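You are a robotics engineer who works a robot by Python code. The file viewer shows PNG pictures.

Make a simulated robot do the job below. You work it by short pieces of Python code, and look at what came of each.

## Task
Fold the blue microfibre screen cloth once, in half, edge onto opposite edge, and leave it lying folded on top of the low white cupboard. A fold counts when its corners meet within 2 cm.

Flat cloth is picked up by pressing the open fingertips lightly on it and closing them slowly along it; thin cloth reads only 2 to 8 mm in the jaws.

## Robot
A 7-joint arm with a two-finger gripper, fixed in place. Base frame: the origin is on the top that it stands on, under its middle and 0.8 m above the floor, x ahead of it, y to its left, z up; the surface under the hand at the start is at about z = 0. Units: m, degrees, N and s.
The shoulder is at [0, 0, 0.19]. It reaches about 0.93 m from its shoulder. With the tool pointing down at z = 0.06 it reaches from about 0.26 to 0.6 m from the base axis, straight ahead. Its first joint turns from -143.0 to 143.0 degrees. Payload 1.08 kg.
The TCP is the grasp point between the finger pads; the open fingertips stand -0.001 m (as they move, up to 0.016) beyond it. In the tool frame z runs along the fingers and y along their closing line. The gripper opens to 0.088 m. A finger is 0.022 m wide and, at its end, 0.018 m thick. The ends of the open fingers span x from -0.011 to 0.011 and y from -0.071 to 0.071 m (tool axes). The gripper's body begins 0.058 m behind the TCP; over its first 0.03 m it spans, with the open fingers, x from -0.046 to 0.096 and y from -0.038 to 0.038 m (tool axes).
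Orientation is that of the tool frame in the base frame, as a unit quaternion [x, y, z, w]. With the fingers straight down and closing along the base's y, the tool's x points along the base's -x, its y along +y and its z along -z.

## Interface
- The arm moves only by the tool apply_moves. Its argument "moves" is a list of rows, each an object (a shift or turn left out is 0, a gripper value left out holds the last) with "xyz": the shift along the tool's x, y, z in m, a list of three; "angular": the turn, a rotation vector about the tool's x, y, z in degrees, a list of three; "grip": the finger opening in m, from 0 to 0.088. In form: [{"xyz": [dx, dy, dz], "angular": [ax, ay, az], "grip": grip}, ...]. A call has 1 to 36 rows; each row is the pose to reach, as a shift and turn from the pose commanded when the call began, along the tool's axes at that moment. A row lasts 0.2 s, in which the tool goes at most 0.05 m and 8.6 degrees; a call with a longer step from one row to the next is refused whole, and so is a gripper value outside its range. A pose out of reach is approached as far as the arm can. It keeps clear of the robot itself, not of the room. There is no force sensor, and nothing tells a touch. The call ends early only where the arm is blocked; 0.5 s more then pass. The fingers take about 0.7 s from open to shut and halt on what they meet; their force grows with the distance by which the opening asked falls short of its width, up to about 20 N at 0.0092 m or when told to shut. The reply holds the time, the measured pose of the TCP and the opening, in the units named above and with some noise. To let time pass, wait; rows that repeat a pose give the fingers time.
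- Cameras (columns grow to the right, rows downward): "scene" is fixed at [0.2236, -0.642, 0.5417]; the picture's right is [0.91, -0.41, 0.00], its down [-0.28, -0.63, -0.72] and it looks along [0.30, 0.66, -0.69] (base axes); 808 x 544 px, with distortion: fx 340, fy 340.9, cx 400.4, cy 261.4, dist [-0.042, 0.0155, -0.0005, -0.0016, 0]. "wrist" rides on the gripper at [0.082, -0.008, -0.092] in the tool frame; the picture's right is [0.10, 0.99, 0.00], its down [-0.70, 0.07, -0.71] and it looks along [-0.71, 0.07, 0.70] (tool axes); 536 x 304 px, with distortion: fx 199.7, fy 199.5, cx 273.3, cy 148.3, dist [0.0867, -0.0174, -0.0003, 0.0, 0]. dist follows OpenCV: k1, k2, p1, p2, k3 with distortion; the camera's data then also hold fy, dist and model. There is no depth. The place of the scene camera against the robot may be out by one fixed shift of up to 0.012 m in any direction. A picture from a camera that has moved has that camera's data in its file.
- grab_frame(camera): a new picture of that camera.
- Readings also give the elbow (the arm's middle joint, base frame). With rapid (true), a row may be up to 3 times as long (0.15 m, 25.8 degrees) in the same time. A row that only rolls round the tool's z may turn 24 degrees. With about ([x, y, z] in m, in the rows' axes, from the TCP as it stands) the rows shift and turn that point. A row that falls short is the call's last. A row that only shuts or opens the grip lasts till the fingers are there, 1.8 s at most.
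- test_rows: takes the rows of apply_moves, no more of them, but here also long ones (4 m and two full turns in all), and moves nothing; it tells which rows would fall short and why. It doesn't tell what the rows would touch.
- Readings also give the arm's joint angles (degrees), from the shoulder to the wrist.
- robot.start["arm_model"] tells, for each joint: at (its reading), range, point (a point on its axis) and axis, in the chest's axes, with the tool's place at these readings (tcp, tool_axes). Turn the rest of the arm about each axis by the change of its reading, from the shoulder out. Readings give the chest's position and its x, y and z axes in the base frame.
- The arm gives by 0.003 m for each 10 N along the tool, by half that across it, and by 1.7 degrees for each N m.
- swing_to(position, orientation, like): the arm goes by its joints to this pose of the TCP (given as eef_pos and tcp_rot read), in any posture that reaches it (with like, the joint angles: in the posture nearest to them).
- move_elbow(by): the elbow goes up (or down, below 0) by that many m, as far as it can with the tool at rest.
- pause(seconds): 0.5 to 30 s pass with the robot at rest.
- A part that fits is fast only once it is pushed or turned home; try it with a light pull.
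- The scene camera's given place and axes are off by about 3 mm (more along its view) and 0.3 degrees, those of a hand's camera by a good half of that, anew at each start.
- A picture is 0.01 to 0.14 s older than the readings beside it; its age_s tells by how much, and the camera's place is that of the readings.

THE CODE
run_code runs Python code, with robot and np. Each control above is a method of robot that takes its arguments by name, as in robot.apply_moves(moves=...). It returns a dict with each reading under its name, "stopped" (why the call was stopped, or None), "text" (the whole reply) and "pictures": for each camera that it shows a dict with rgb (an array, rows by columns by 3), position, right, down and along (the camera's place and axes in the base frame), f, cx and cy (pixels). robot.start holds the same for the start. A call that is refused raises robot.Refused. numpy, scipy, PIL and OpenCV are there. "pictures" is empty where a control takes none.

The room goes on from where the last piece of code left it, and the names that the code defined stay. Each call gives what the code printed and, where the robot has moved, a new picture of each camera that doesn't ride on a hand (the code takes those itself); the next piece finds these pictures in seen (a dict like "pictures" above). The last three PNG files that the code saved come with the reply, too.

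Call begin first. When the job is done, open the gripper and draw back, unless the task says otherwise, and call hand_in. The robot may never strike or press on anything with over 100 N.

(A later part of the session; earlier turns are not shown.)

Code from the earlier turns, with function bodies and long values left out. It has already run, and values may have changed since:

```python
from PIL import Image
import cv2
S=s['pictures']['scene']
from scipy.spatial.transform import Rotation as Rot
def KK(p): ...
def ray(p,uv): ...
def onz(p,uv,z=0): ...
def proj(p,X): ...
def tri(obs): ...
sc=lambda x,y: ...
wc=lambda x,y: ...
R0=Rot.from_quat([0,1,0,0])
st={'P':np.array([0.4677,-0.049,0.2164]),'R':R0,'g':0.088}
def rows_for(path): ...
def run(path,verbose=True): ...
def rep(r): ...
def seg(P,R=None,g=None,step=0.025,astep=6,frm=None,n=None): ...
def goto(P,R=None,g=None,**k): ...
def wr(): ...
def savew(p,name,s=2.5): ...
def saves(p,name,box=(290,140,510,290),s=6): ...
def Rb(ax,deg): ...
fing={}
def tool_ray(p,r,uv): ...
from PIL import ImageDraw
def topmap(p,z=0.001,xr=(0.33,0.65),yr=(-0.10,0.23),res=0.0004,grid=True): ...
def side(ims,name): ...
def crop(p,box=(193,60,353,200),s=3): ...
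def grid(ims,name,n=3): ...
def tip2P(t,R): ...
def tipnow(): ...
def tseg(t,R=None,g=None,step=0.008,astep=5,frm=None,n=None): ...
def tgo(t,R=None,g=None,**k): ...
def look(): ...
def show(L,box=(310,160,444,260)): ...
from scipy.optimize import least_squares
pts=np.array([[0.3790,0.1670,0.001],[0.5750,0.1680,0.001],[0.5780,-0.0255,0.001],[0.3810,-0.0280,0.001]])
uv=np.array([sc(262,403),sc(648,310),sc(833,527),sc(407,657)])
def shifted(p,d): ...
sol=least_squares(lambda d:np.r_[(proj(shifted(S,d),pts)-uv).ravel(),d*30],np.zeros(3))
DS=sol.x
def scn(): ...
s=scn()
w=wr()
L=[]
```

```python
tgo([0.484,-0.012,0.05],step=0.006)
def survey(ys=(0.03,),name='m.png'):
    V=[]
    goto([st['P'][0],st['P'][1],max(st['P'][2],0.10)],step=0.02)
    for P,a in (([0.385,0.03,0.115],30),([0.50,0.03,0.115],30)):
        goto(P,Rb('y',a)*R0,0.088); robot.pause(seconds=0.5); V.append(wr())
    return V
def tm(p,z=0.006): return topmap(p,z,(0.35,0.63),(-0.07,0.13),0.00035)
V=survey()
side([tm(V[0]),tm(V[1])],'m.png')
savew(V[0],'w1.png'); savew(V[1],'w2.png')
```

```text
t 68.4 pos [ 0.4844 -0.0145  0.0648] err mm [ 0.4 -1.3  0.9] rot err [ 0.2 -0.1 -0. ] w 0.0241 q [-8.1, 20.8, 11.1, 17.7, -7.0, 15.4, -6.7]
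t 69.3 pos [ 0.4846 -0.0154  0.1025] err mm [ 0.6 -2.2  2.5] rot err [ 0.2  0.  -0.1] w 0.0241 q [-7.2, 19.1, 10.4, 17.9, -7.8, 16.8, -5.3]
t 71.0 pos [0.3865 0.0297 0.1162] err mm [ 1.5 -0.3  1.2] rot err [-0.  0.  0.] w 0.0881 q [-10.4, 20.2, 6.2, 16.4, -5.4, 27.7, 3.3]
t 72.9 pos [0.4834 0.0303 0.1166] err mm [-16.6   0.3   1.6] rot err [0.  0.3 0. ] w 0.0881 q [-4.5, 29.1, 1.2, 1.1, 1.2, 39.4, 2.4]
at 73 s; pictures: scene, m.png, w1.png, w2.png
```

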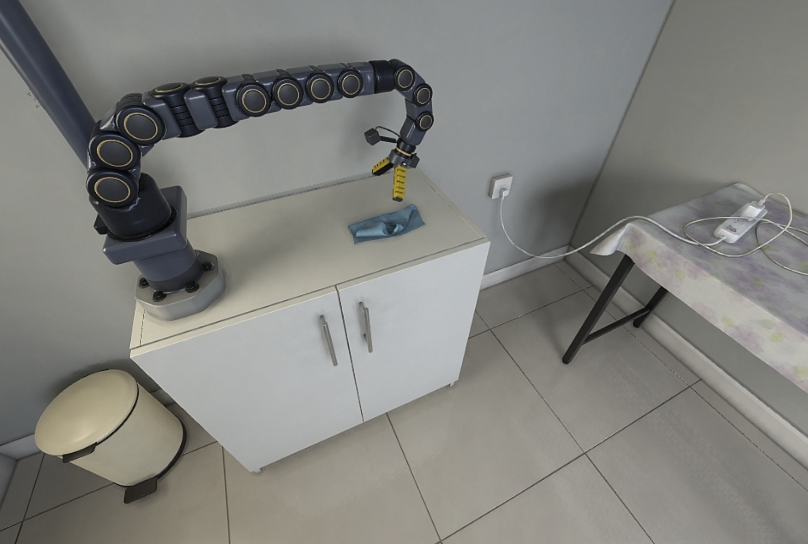

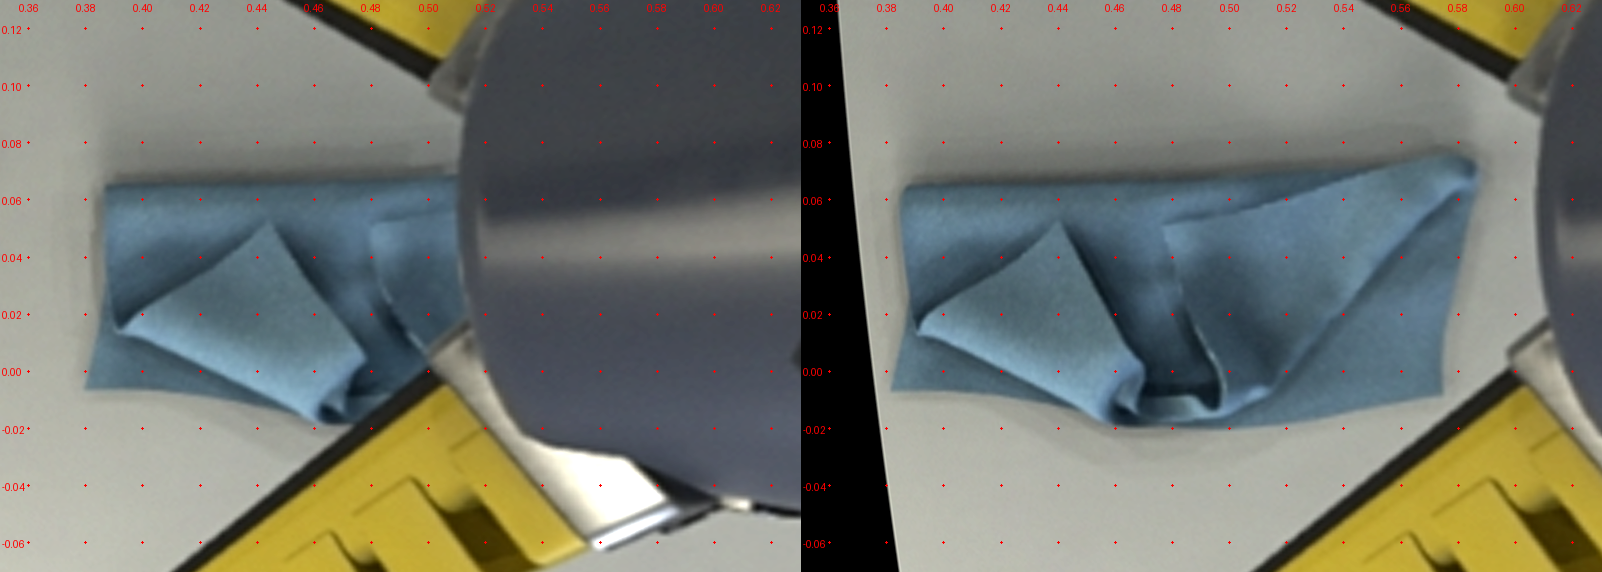

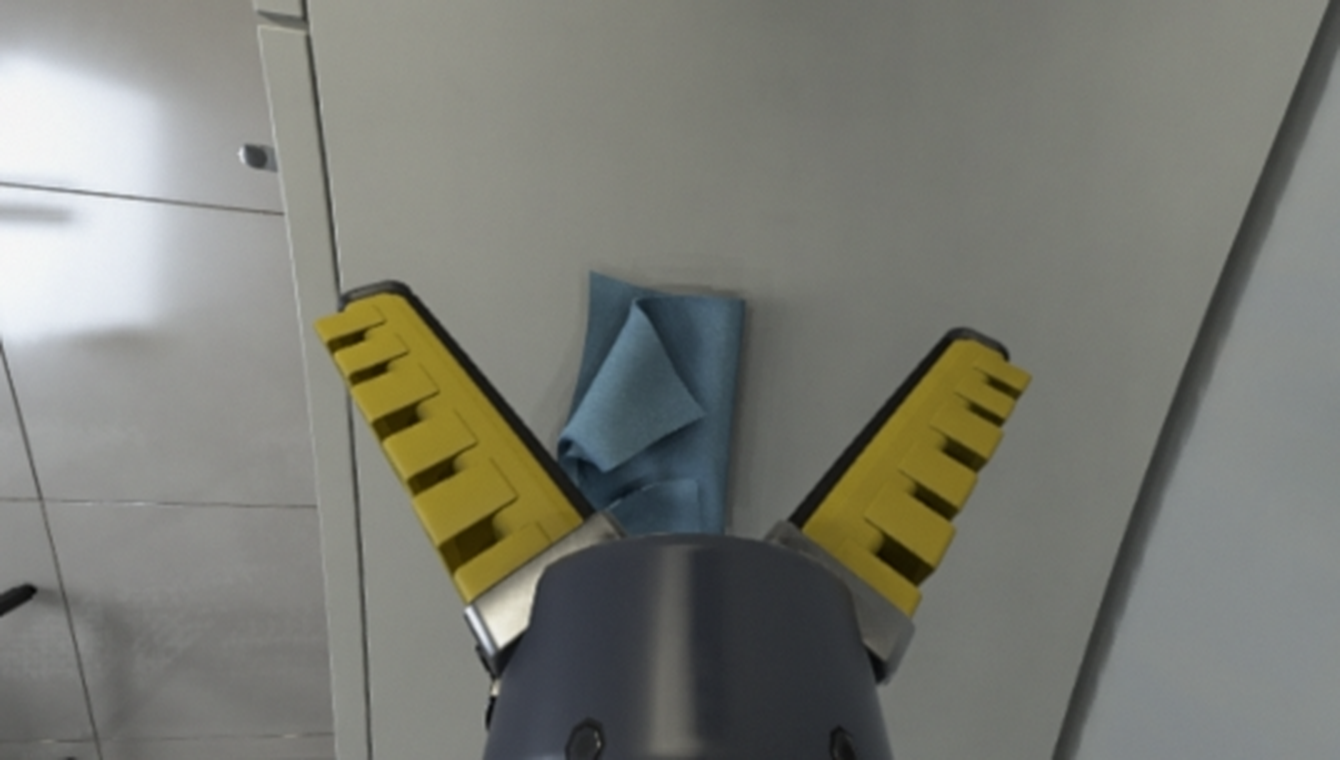

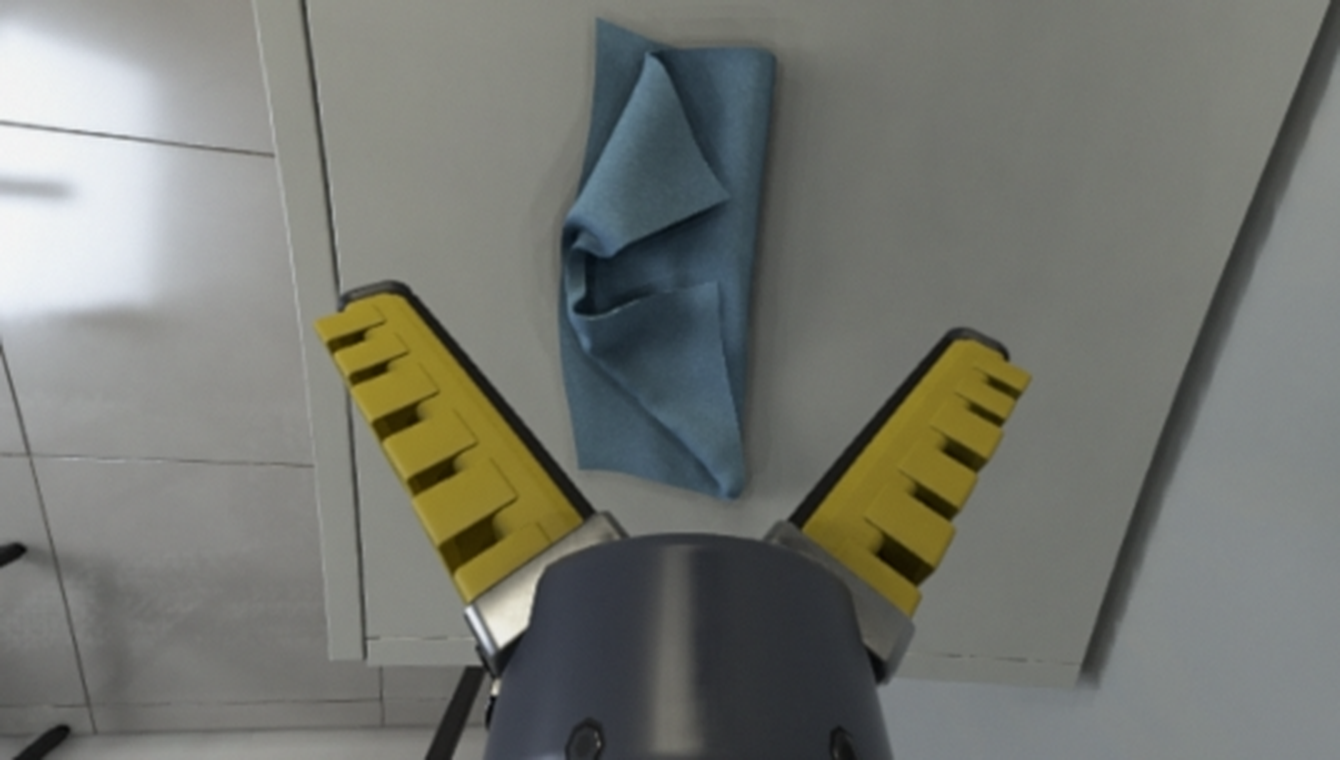

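```python
r=robot.apply_moves(moves=[{'xyz':[0,0,0]}]); print(r['text'])
st['P']=np.array(r['eef_pos']); st['R']=Rb('y',30)*R0
goto([0.44,0.03,0.09],R0); rep(robot.pause(seconds=0.5))
goto([0.44,0.03,0.055],R0); rep(robot.pause(seconds=0.5)); c1=wr()
goto([0.45,0.05,0.06],Rb('z',-60)*R0,astep=8); rep(robot.pause(seconds=0.5)); c2=wr()
goto([0.46,0.05,0.06],Rb('z',-95)*R0,astep=8); rep(robot.pause(seconds=0.5)); c3=wr()
for i,c in enumerate((c1,c2,c3)): crop(c,(113,0,433,220),4).save(f'w{i}.png')
```

```text
clock: 73.7
eef_pos: [0.4834, 0.0302, 0.1168]
tcp_rot: [0.001, 0.966, 0.001, -0.259]
width: 0.0881
joint angles: [-4.5, 29.0, 1.2, 1.2, 1.1, 39.4, 2.4]
elbow: [0.4106, 0.0224, 0.3628]
joints allow a turn about the tool's z of: [170.0, -170.0]
chest position: [0.0003, -0.0016, 0.2745]
chest axes: [[1.0, 0.0, 0.0], [0.0, 1.0, 0.0], [0.0, 0.0, 1.0]]
t 75.2 pos [0.4403 0.0303 0.0893] err mm [ 0.3  0.3 -0.7] rot err [ 0.  -0.3 -0.2] w 0.0881 q [-6.9, 17.3, 3.3, 22.8, -7.1, 12.2, 7.4]
t 75.8 pos [0.4404 0.0302 0.0892] err mm [ 0.4  0.2 -0.8] rot err [-0.1 -0.1  0. ] w 0.0881 q [-6.9, 17.3, 3.3, 22.7, -7.0, 12.3, 7.4]
t 76.5 pos [0.438  0.0298 0.054 ] err mm [-2.  -0.2 -1. ] rot err [-0.1 -0.1  0. ] w 0.0881 q [-6.9, 19.0, 3.2, 22.6, -6.9, 10.8, 7.3]
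t 77.0 pos [0.438  0.0298 0.0541] err mm [-2.  -0.2 -0.9] rot err [-0.1 -0.1  0. ] w 0.0881 q [-6.9, 19.0, 3.2, 22.6, -6.9, 10.8, 7.3]
t 79.0 pos [0.4507 0.0519 0.059 ] err mm [ 0.7  1.9 -1. ] rot err [-0.1 -0.1 -0.3] w 0.0881 q [-1.2, 19.4, -5.6, 21.4, 9.9, 12.0, 63.1]
t 79.5 pos [0.4505 0.0517 0.0593] err mm [ 0.5  1.7 -0.7] rot err [-0.3 -0.2 -0.1] w 0.0881 q [-1.2, 19.3, -5.6, 21.4, 9.8, 12.0, 62.9]
t 80.9 pos [0.4585 0.0511 0.0589] err mm [-1.5  1.1 -1.1] rot err [0.1 0.1 0.2] w 0.0881 q [3.4, 19.8, -9.7, 20.2, 15.6, 13.1, 96.2]
t 81.4 pos [0.4584 0.0508 0.0589] err mm [-1.6  0.8 -1.1] rot err [0.  0.2 0.2] w 0.0881 q [3.4, 19.8, -9.7, 20.2, 15.6, 13.1, 96.0]
at 81 s; pictures: scene, w0.png, w1.png, w2.png
```

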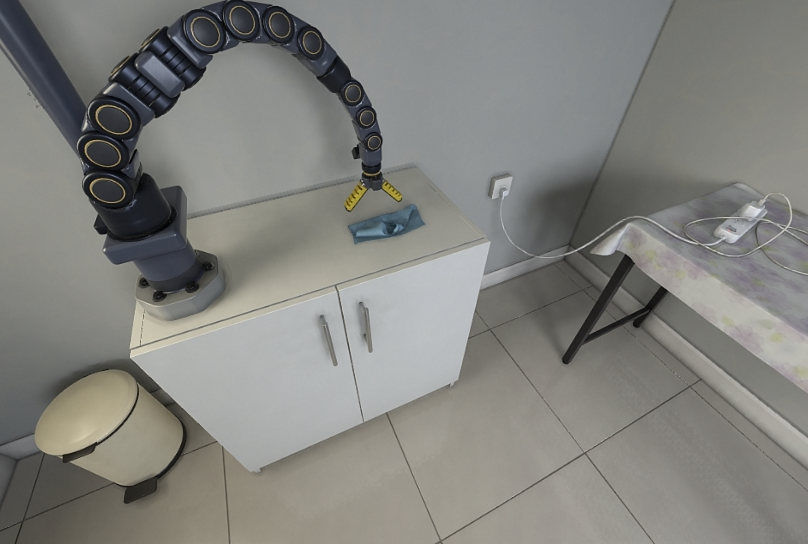

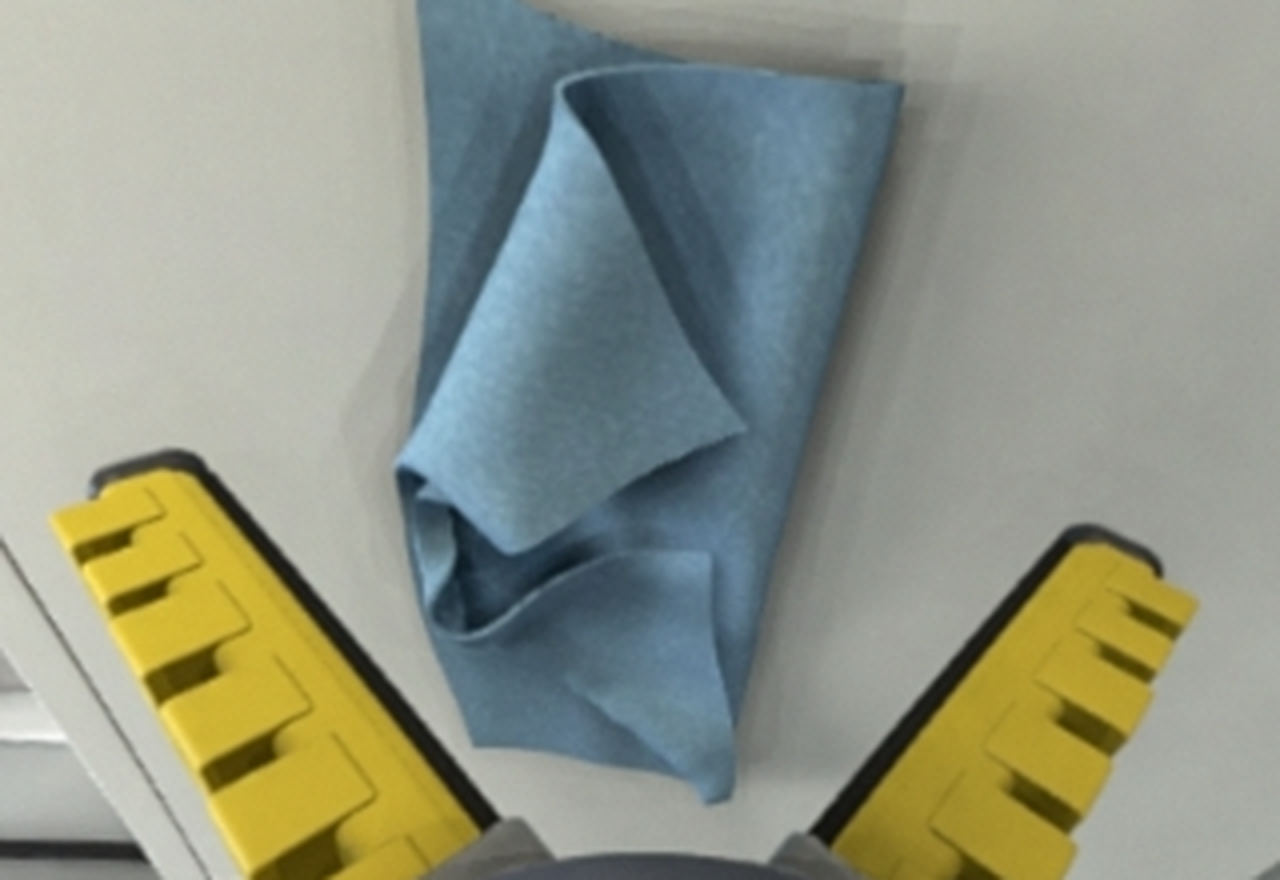

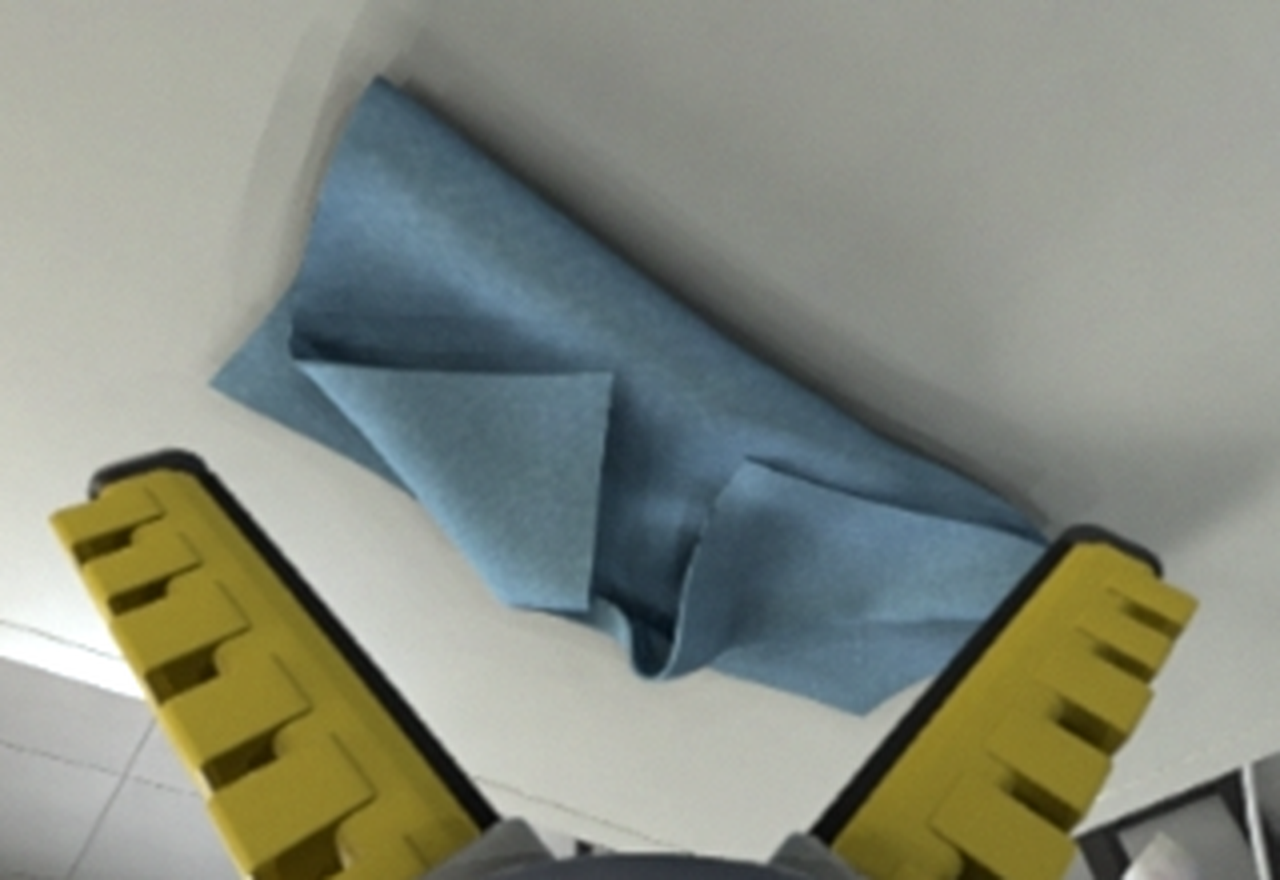

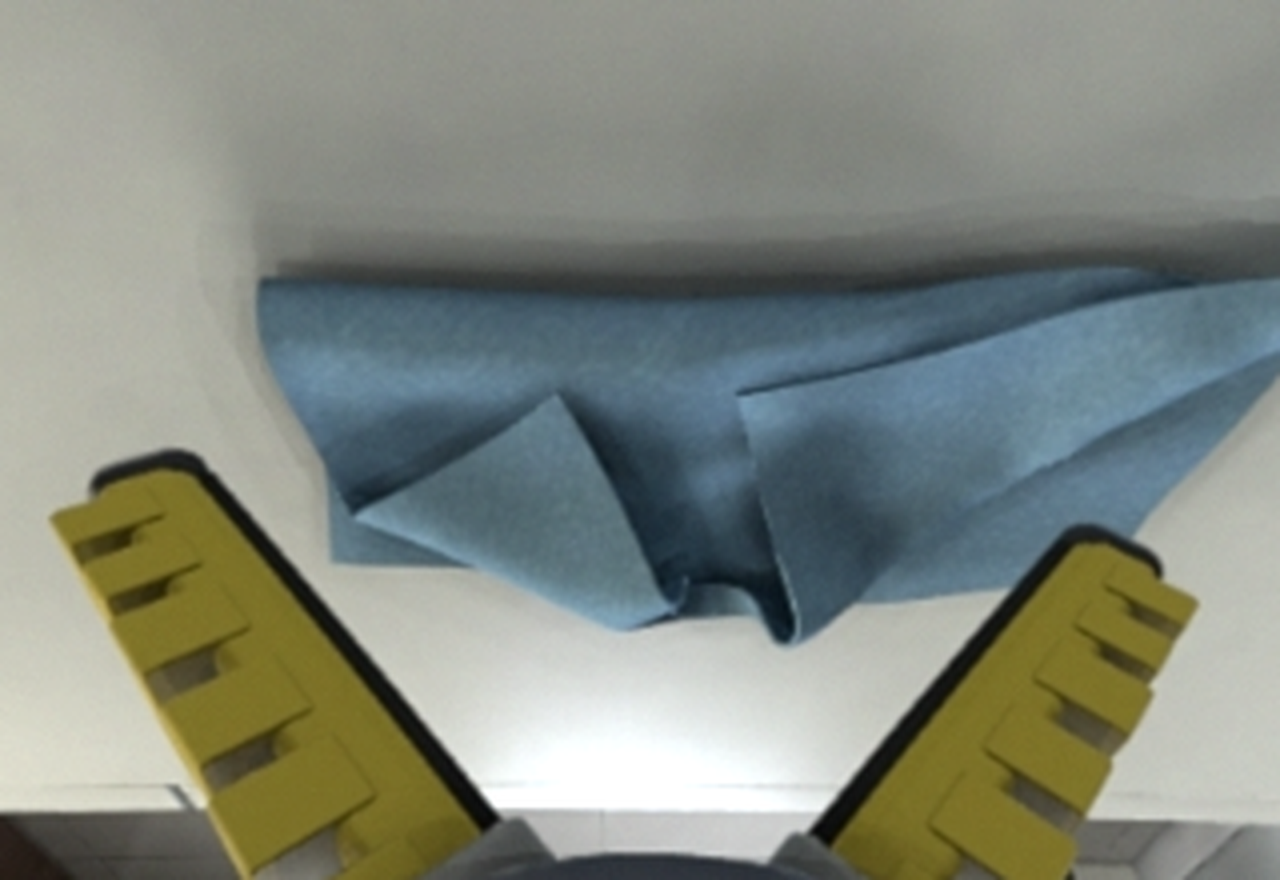

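```python
cc=lambda x,y:(113+x/4-.5,y/4-.5)
print("A'",tri([(c1,cc(746,430)),(c2,cc(612,373)),(c3,cc(558,393))]))
print("B'",tri([(c1,cc(711,551)),(c2,cc(748,460)),(c3,cc(737,396))]))
print("kinkA",tri([(c1,cc(512,553)),(c2,cc(588,610)),(c3,cc(672,612))]))
print("earA side",tri([(c1,cc(565,100)),(c2,cc(298,362)),(c3,cc(355,516))]))
print("D",tri([(c2,cc(210,384)),(c3,cc(332,561))]))
print("C",tri([(c1,cc(474,745)),(c2,cc(862,715))]))
print("crease near",tri([(c1,cc(903,86)),(c2,cc(380,77)),(c3,cc(262,280))]))
print("loopB",tri([(c1,cc(465,638)),(c2,cc(655,678)),(c3,cc(790,645))]))
```

```text
A' (array([0.4421, 0.0513, 0.0144]), [array([-0.5,  0.5]), array([ 0.2, -0.4]), array([-0.5, -0.1])])
B' (array([0.4767, 0.0502, 0.0121]), [array([-0.6,  1. ]), array([-0.3, -0.8]), array([-0.3, -0.5])])
kinkA (array([0.4655, 0.0078, 0.0297]), [array([-0.6,  1. ]), array([-0.1, -0.3]), array([-0.4, -0.6])])
earA side (array([0.3935, 0.0145, 0.008 ]), [array([-1.1,  1.6]), array([-0.1, -1.1]), array([-0.5,  0. ])])
D (array([ 0.3806, -0.0086, -0.0012]), [array([ 0.1, -0.4]), array([0.1, 0.3])])
C (array([ 0.5768, -0.0087,  0.0001]), [array([-0.1,  0.3]), array([-0.1, -0.3])])
crease near (array([0.388 , 0.0655, 0.0021]), [array([-0.8,  0.9]), array([-0.3, -0.5]), array([-0.4, -0.3])])
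loopB (array([ 0.4924, -0.003 ,  0.0292]), [array([-0.8,  0.8]), array([ 0.5, -0.2]), array([-0.8, -0.6])])
at 81 s; pictures: none, as the robot has not moved
```

```python
RA=Rb('z',-102)*R0
def settle(P,R=None,g=None,n=3,tol=0.0007):
    # small corrections so that the measured pose meets P
    P=np.array(P,float)
    r=goto(P,R,g,step=0.005)
    for i in range(n):
        e=np.array(r['eef_pos'])-P
        if np.abs(e).max()<tol: break
        r=run([(st['P']-0.6*e,st['R'],st['g'])],False)
    print('at',r['eef_pos'],'cmd',st['P'],r['width']); return r
goto([0.4385,0.033,0.055],RA,0.032)
ims=[crop(wr())]
goto([0.4385,0.033,0.036],step=0.005); ims.append(crop(wr()))
goto([0.4385,0.033,0.029],step=0.003); ims.append(crop(wr()))
goto([0.4385,0.033,0.024],step=0.002); ims.append(crop(wr()))
grid(ims,'g.png',2)
saves(scn(),'s.png',(320,170,454,270),8)
```

```text
t 82.3 pos [0.4374 0.0334 0.054 ] err mm [-1.1  0.4 -1. ] rot err [ 0.3 -0.  -0. ] w 0.0337 q [3.4, 18.9, -8.5, 22.5, 17.4, 11.1, 98.4]
t 83.4 pos [0.4389 0.033  0.0358] err mm [ 0.4  0.  -0.2] rot err [ 0.3 -0.  -0. ] w 0.0337 q [3.8, 19.9, -8.8, 22.2, 17.3, 10.4, 98.7]
t 84.3 pos [0.4374 0.034  0.0285] err mm [-1.1  1.  -0.5] rot err [ 0.3 -0.  -0. ] w 0.0337 q [3.8, 20.3, -8.8, 22.2, 17.3, 10.1, 98.8]
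t 85.4 pos [0.4377 0.0334 0.0237] err mm [-0.8  0.4 -0.3] rot err [ 0.3 -0.   0.1] w 0.0337 q [4.0, 20.6, -9.0, 22.0, 17.2, 10.0, 99.0]
at 85 s; pictures: scene, g.png, s.png
```

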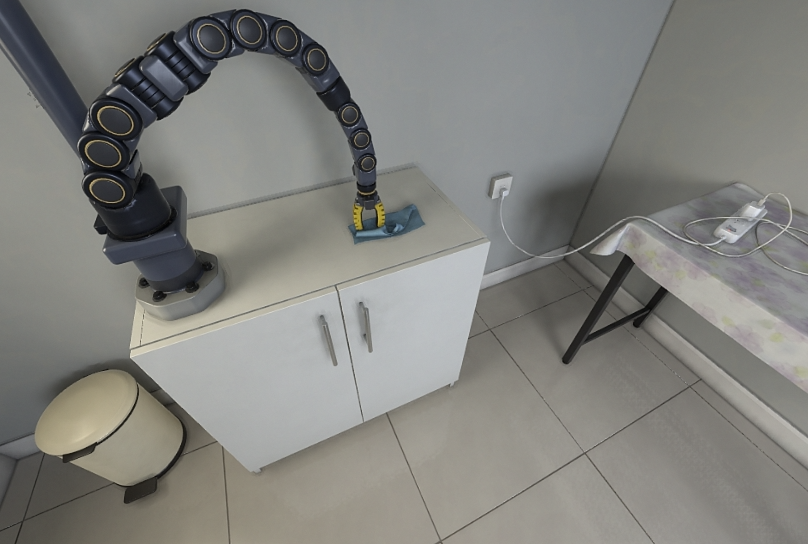

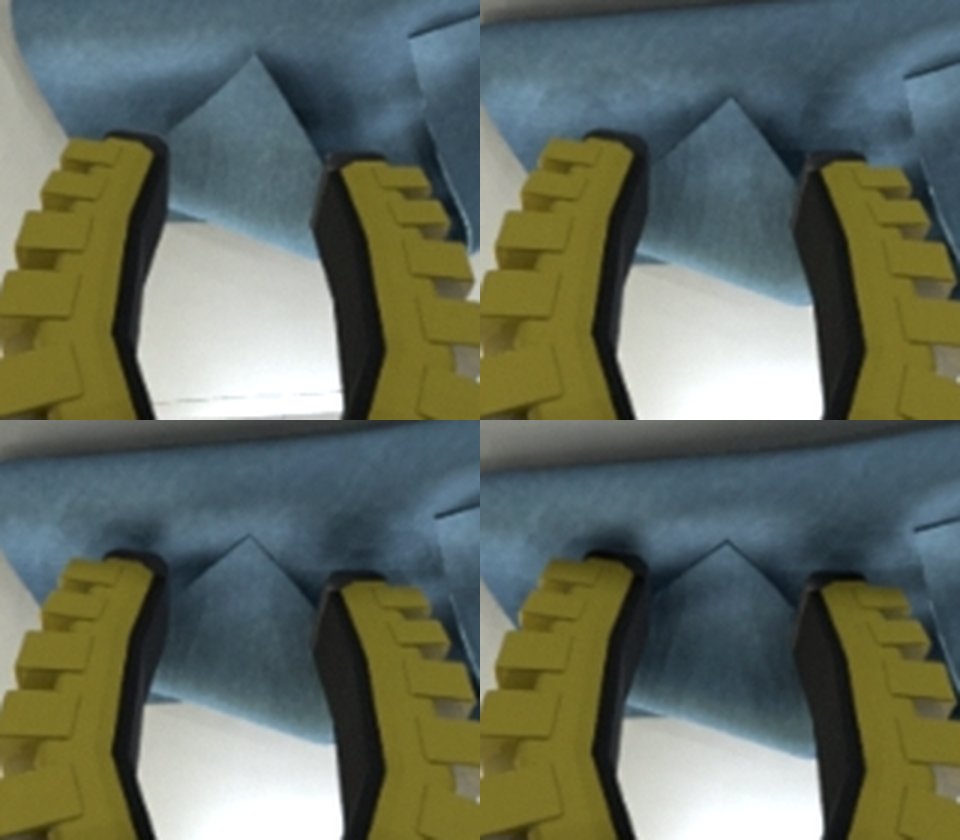

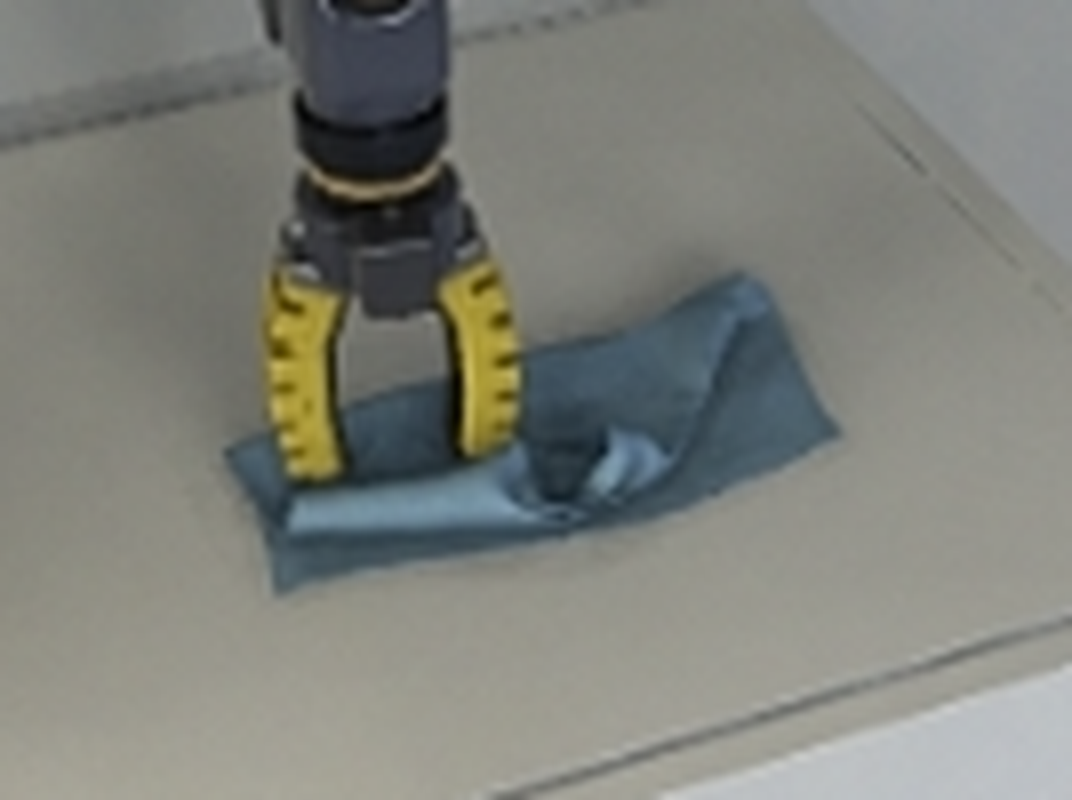

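```python
goto([0.4385,0.033,0.0225],step=0.002)
ims=[crop(wr())]
for g in (0.026,0.020,0.014,0.008):
    r=run(seg(st['P'],g=g,n=2),False); print(g,r['width'],r['eef_pos']); ims.append(crop(wr()))
grid(ims,'g.png',3)
```

```text
t 85.7 pos [0.4377 0.0326 0.0214] err mm [-0.8 -0.4 -1.1] rot err [ 0.3 -0.   0.1] w 0.0337 q [4.0, 20.7, -9.0, 22.0, 17.2, 9.9, 99.0]
0.026 0.027 [0.4379, 0.0325, 0.0215]
0.02 0.022 [0.4379, 0.0325, 0.0215]
0.014 0.0163 [0.438, 0.0325, 0.0215]
0.008 0.0096 [0.438, 0.0325, 0.0215]
at 89 s; pictures: scene, g.png
```

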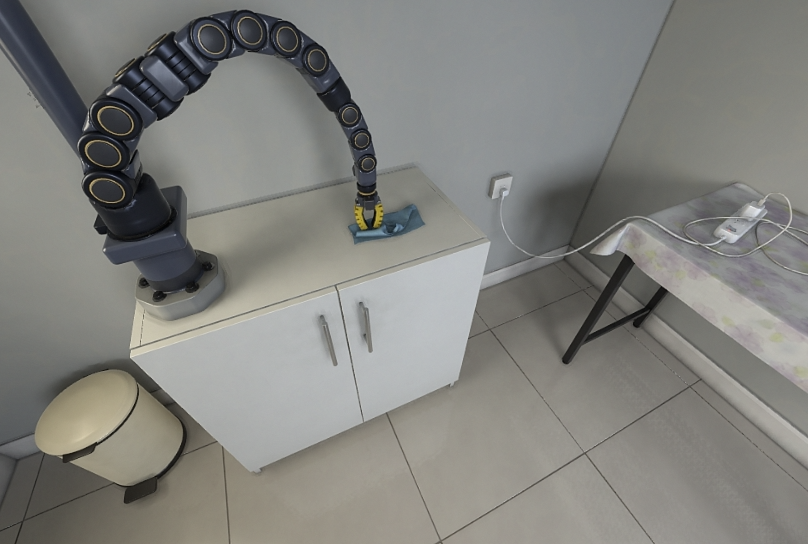

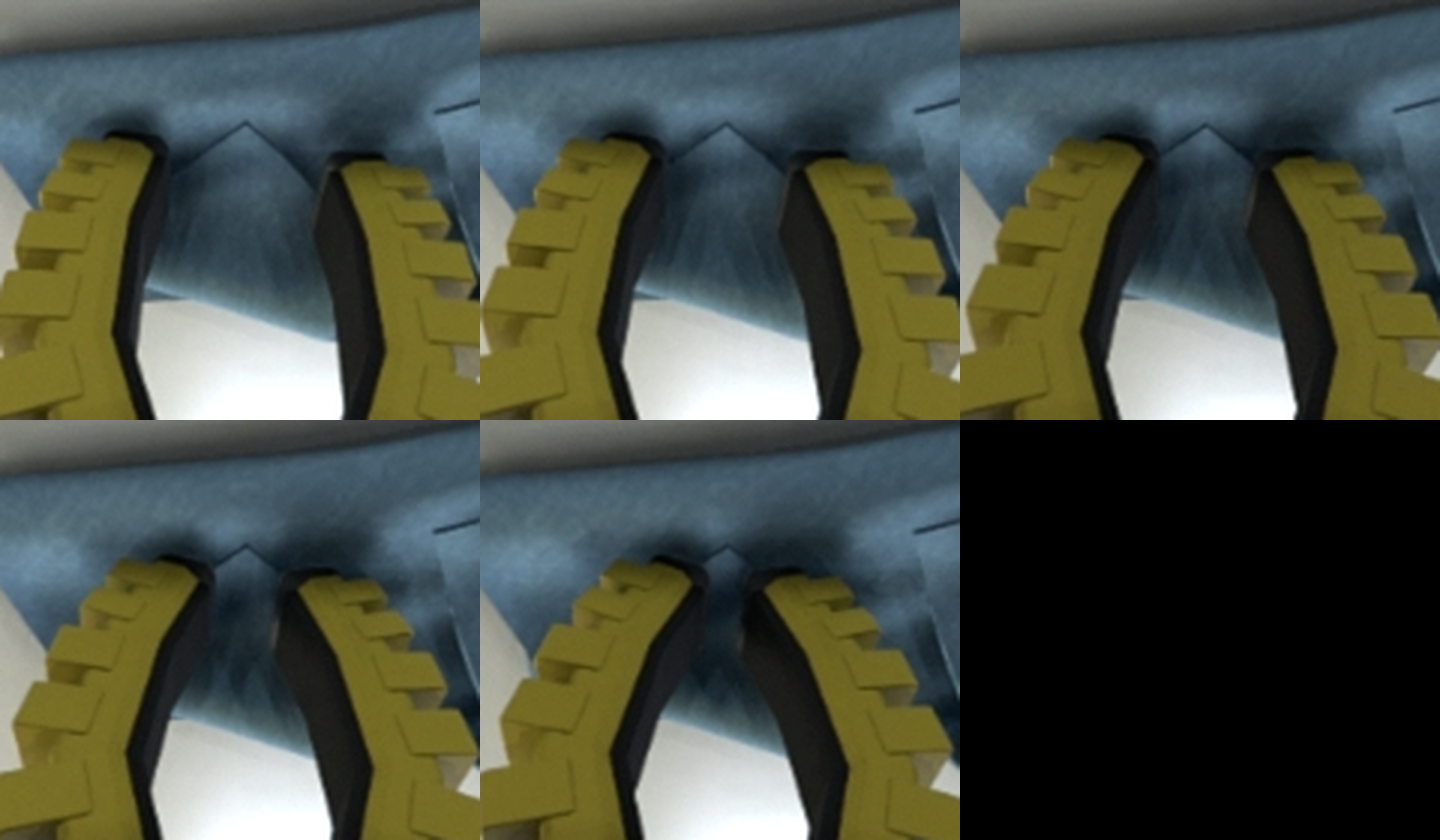

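```python
run(seg(st['P'],g=0.030,n=4))
for z in (0.0215,0.0205,0.0195,0.0185):
    r=run([(np.array([0.4385,0.033,z]),RA,0.030)]*2,False); print(z,r['eef_pos'],r['width'])
    if r['eef_pos'][2]-z>0.0004 and z<0.021: break
ims=[crop(wr())]
for g in (0.024,0.018):
    r=run(seg(st['P'],g=g,n=2),False); print(g,r['width'],r['eef_pos']); ims.append(crop(wr()))
grid(ims,'g.png',3)
saves(scn(),'s.png',(320,170,454,270),8)
```

```text
t 90.3 pos [0.4381 0.0325 0.0215] err mm [-0.4 -0.5 -1. ] rot err [ 0.2 -0.1 -0. ] w 0.0321 q [4.1, 20.7, -9.0, 22.0, 17.2, 9.9, 99.0]
0.0215 [0.4388, 0.0345, 0.0219] 0.0321
0.0205 [0.4394, 0.034, 0.0188] 0.0321
0.0195 [0.4383, 0.0343, 0.0184] 0.0321
0.0185 [0.4381, 0.0343, 0.0187] 0.0322
0.024 0.026 [0.4381, 0.0343, 0.0187]
0.018 0.0202 [0.4383, 0.0343, 0.0186]
at 95 s; pictures: scene, g.png, s.png
```

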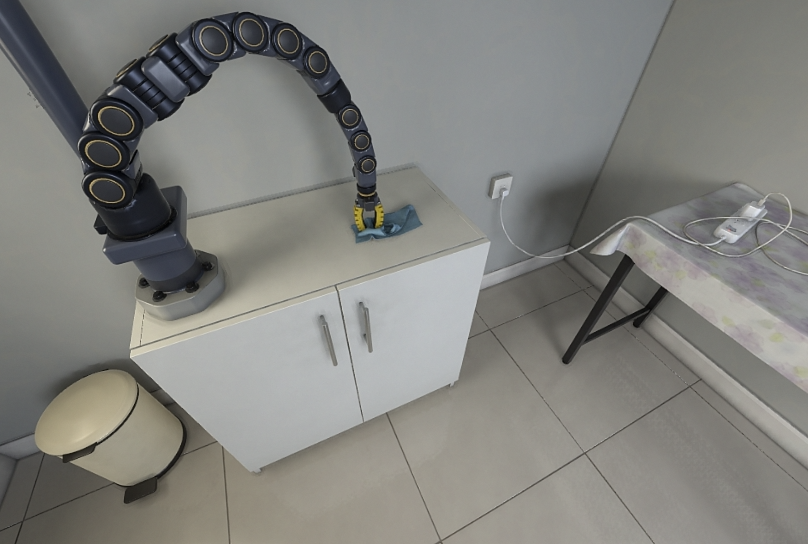

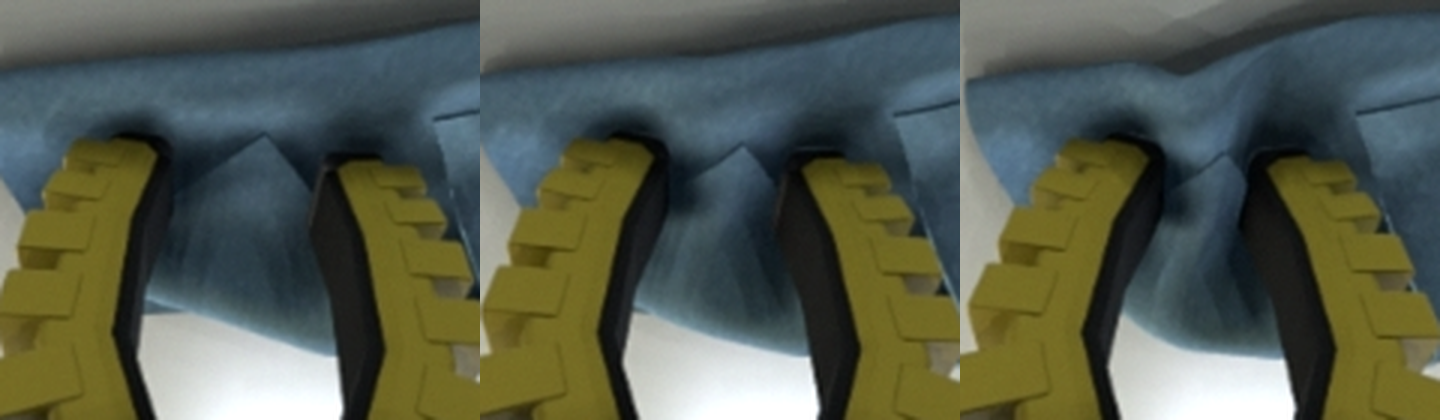

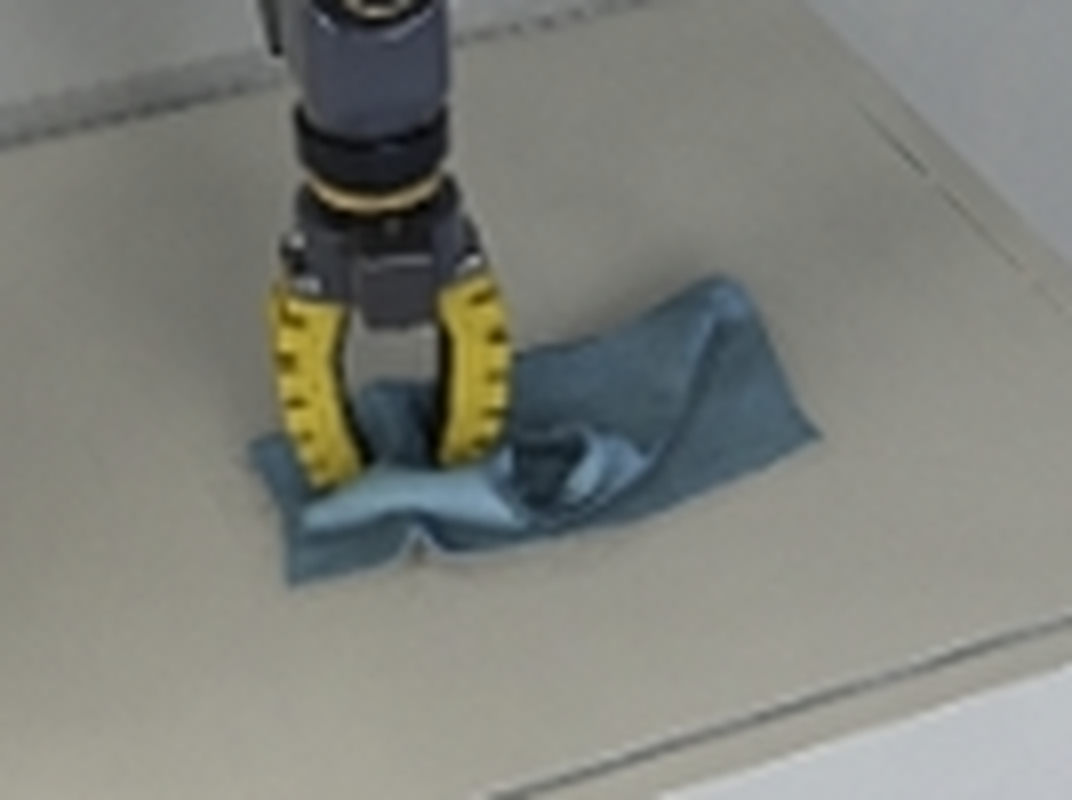

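```python
run(seg(st['P'],g=0.031,n=5)+[(st['P'],RA,0.031)]*2)
a=wr()
goto([0.4385,0.033,0.06],step=0.006)
goto([0.44,0.035,0.06],g=0.088); robot.pause(seconds=0.5); c3=wr()
goto([0.44,0.03,0.06],R0,astep=12); robot.pause(seconds=0.5); c1=wr()
for i,c in enumerate((c1,c3)): crop(c,(113,0,433,220),4).save(f'w{i}.png')
saves(scn(),'s.png',(320,170,454,270),8)
```

```text
t 96.6 pos [0.4389 0.0335 0.0182] err mm [ 0.4  0.5 -0.3] rot err [ 0.2 -0.1 -0. ] w 0.0328 q [4.1, 20.9, -9.1, 21.9, 17.3, 9.8, 99.1]
t 98.4 pos [0.4376 0.0323 0.0593] err mm [-0.9 -0.7 -0.7] rot err [ 0.2 -0.1 -0. ] w 0.0323 q [3.4, 18.6, -8.6, 22.6, 17.7, 11.3, 98.3]
t 99.2 pos [0.4384 0.0346 0.06  ] err mm [-1.6 -0.4  0. ] rot err [ 0.2 -0.1 -0. ] w 0.0877 q [3.3, 18.7, -8.8, 22.4, 17.8, 11.4, 98.6]
t 101.9 pos [0.4386 0.0307 0.059 ] err mm [-1.4  0.7 -1. ] rot err [ 0.1  0.1 -0. ] w 0.0877 q [-7.9, 18.8, 4.4, 22.5, -8.6, 11.2, 7.7]
at 102 s; pictures: scene, w0.png, w1.png, s.png
```

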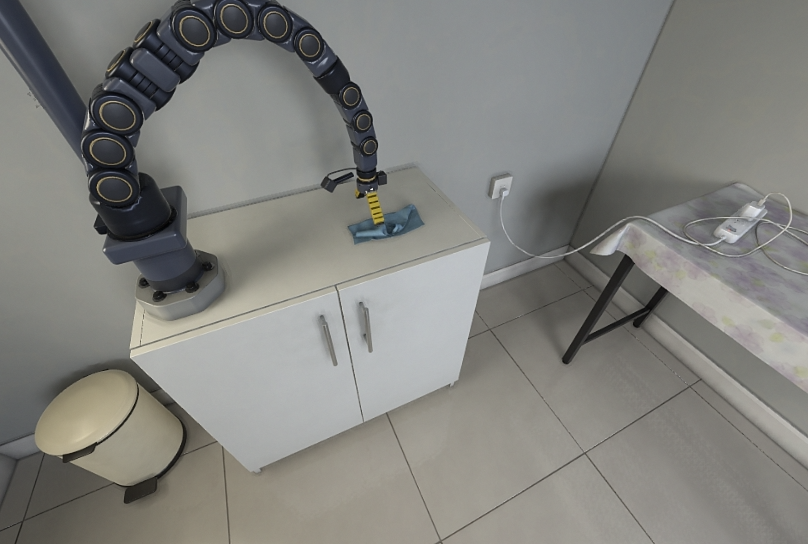

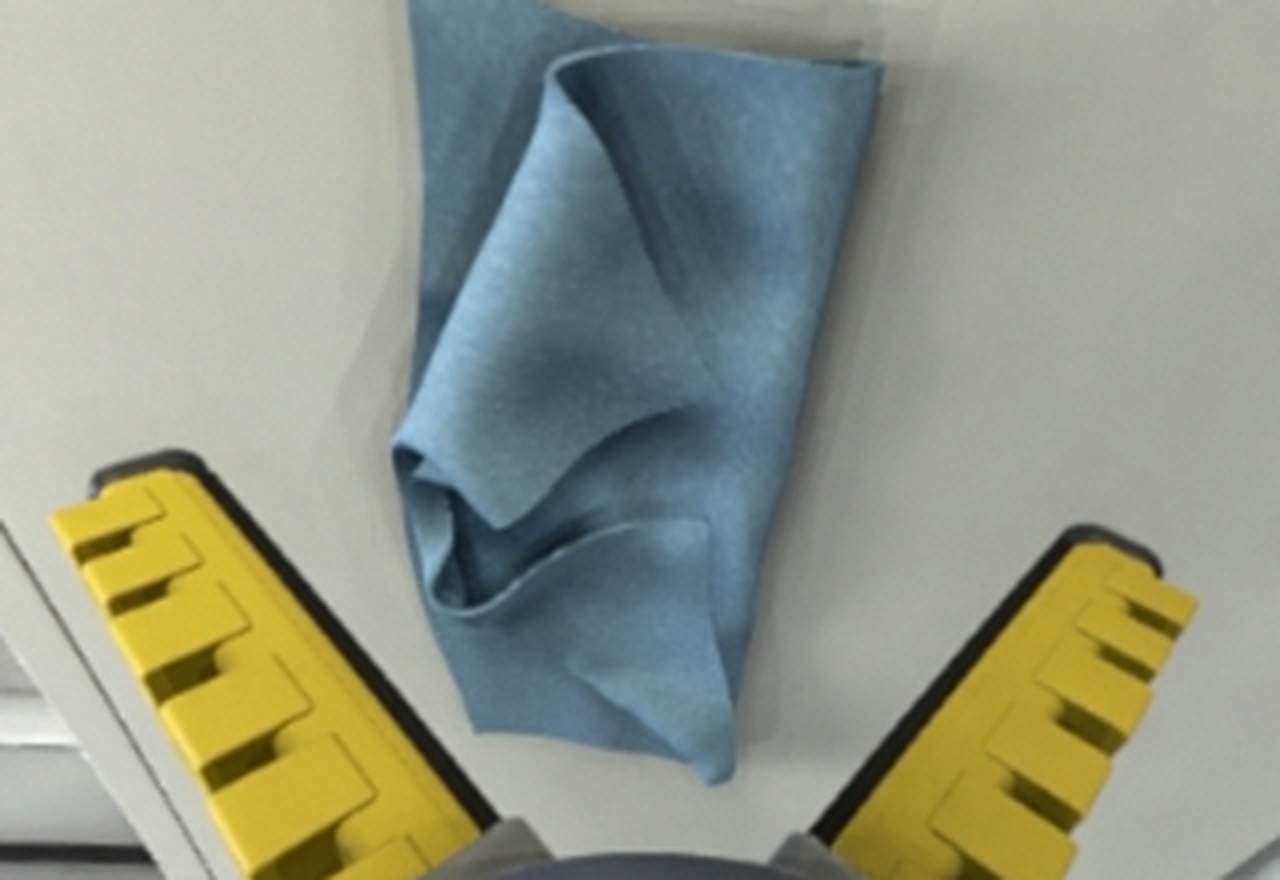

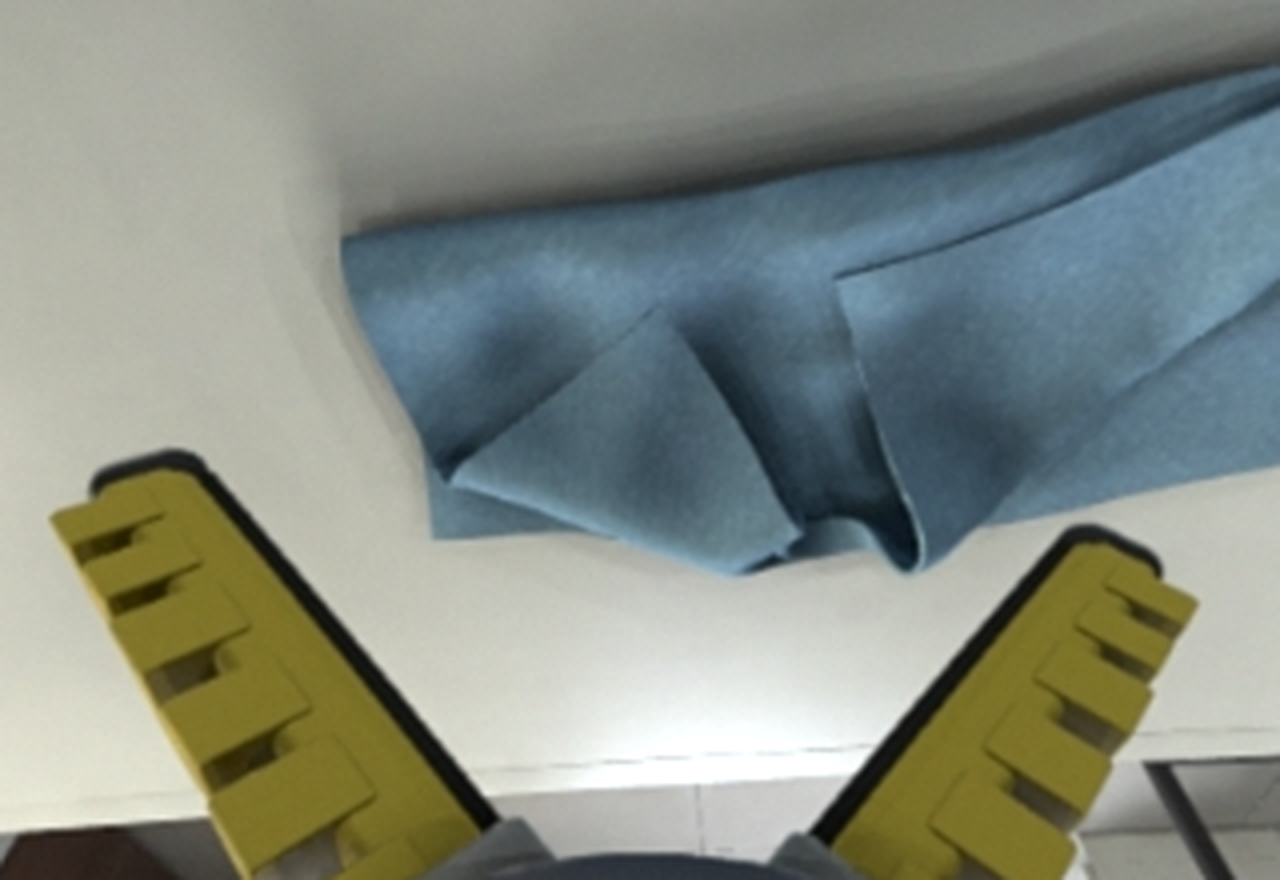

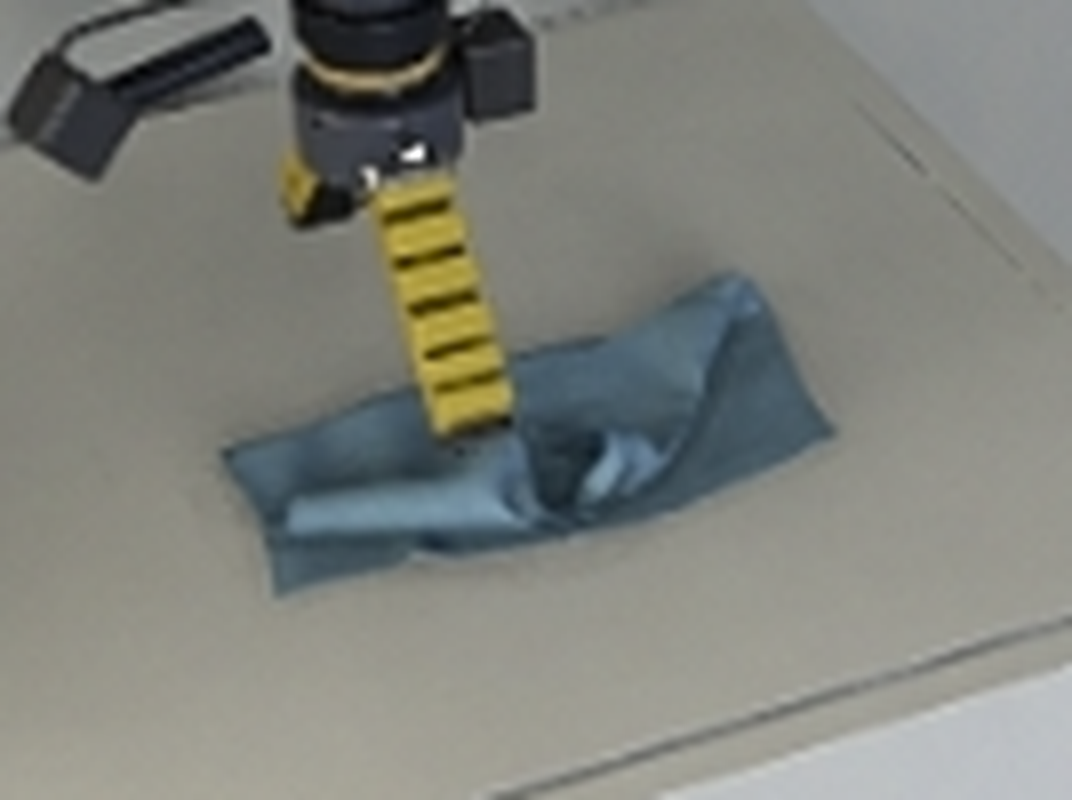

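```python
def fingermap(g):
    _,p,_,r=fing[g]; R=Rot.from_quat(r['tcp_rot']); P=np.array(r['eef_pos'])
    ys=np.arange(-0.05,0.05,0.0002); zs=np.arange(-0.04,0.025,0.0002); Y,Z=np.meshgrid(ys,zs)
    X=R.apply(np.stack([np.full(Y.size,0.011),Y.ravel(),Z.ravel()],1))+P
    uv=proj(p,X).astype(np.float32)
    im=Image.fromarray(np.clip(cv2.remap(np.ascontiguousarray(p['rgb']),uv[:,0].reshape(Y.shape),uv[:,1].reshape(Y.shape),cv2.INTER_CUBIC)*1.5,0,255).astype(np.uint8)); d=ImageDraw.Draw(im)
    for y in range(0,500,50):
        for z in range(0,325,50): d.ellipse((y-1,z-1,y+1,z+1),fill=(255,0,0))
    return im
grid([fingermap(g) for g in (0.05,0.04,0.03,0.02,0.01,0.0)],'f.png',3)
def epi(pa,uva,pb,poly):
    # point seen at uva in pa that lies on the polyline poly in pb
    best=None
    for z in np.arange(-0.003,0.045,0.0002):
        X=onz(pa,uva,z); q=proj(pb,X)[0]
        for a,b in zip(poly[:-1],poly[1:]):
            a=np.array(a);b=np.array(b);t=np.clip((q-a)@(b-a)/((b-a)@(b-a)),0,1);e=np.linalg.norm(a+t*(b-a)-q)
            if best is None or e<best[0]: best=(e,X)
    return best
polyA=[cc(*a) for a in ((662,310),(712,375),(752,440),(785,500),(803,528))]
for a in ((720,397),(670,410),(620,432),(580,460),(540,500),(500,527)): print('A hem',epi(c1,cc(*a),c3,polyA))
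polyB=[cc(*a) for a in ((835,277),(852,335),(870,405),(895,470),(917,520),(922,555))]
for a in ((706,520),(660,521),(620,526),(570,548),(530,575),(495,602)): print('B hem',epi(c1,cc(*a),c3,polyB))
polyS=[cc(*a) for a in ((662,310),(600,355),(530,405),(452,475))]
for a in ((690,330),(655,265),(625,190),(595,125)): print('A side',epi(c1,cc(*a),c3,polyS))
```

```text
A hem (np.float64(0.08288753536894418), array([0.4441, 0.0471, 0.0062]))
A hem (np.float64(0.016253921864524994), array([0.4494, 0.0375, 0.0042]))
A hem (np.float64(0.07748500671986498), array([0.4552, 0.0274, 0.0052]))
A hem (np.float64(0.09547903226110585), array([0.4601, 0.0193, 0.0096]))
A hem (np.float64(0.06473046793799807), array([0.4652, 0.0116, 0.018 ]))
A hem (np.float64(1.2845940316051832), array([0.4701, 0.0036, 0.022 ]))
B hem (np.float64(0.06782269817742678), array([0.4756, 0.0493, 0.0074]))
B hem (np.float64(0.002643231670357239), array([0.4793, 0.039 , 0.0046]))
B hem (np.float64(0.06849754549295729), array([0.4823, 0.0297, 0.004 ]))
B hem (np.float64(0.07136628068856214), array([0.4861, 0.0181, 0.009 ]))
B hem (np.float64(0.08033717686161375), array([0.49  , 0.0093, 0.0152]))
B hem (np.float64(0.07927269635572845), array([0.4929, 0.002 , 0.022 ]))
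A side (np.float64(0.025121352008418446), array([0.4316, 0.0391, 0.0038]))
A side (np.float64(0.00874719568101858), array([ 0.422 ,  0.0312, -0.001 ]))
A side (np.float64(0.0001108078320355983), array([0.4077, 0.0243, 0.0048]))
A side (np.float64(0.013388806105756306), array([0.3972, 0.0188, 0.0102]))
at 102 s; pictures: f.png
```

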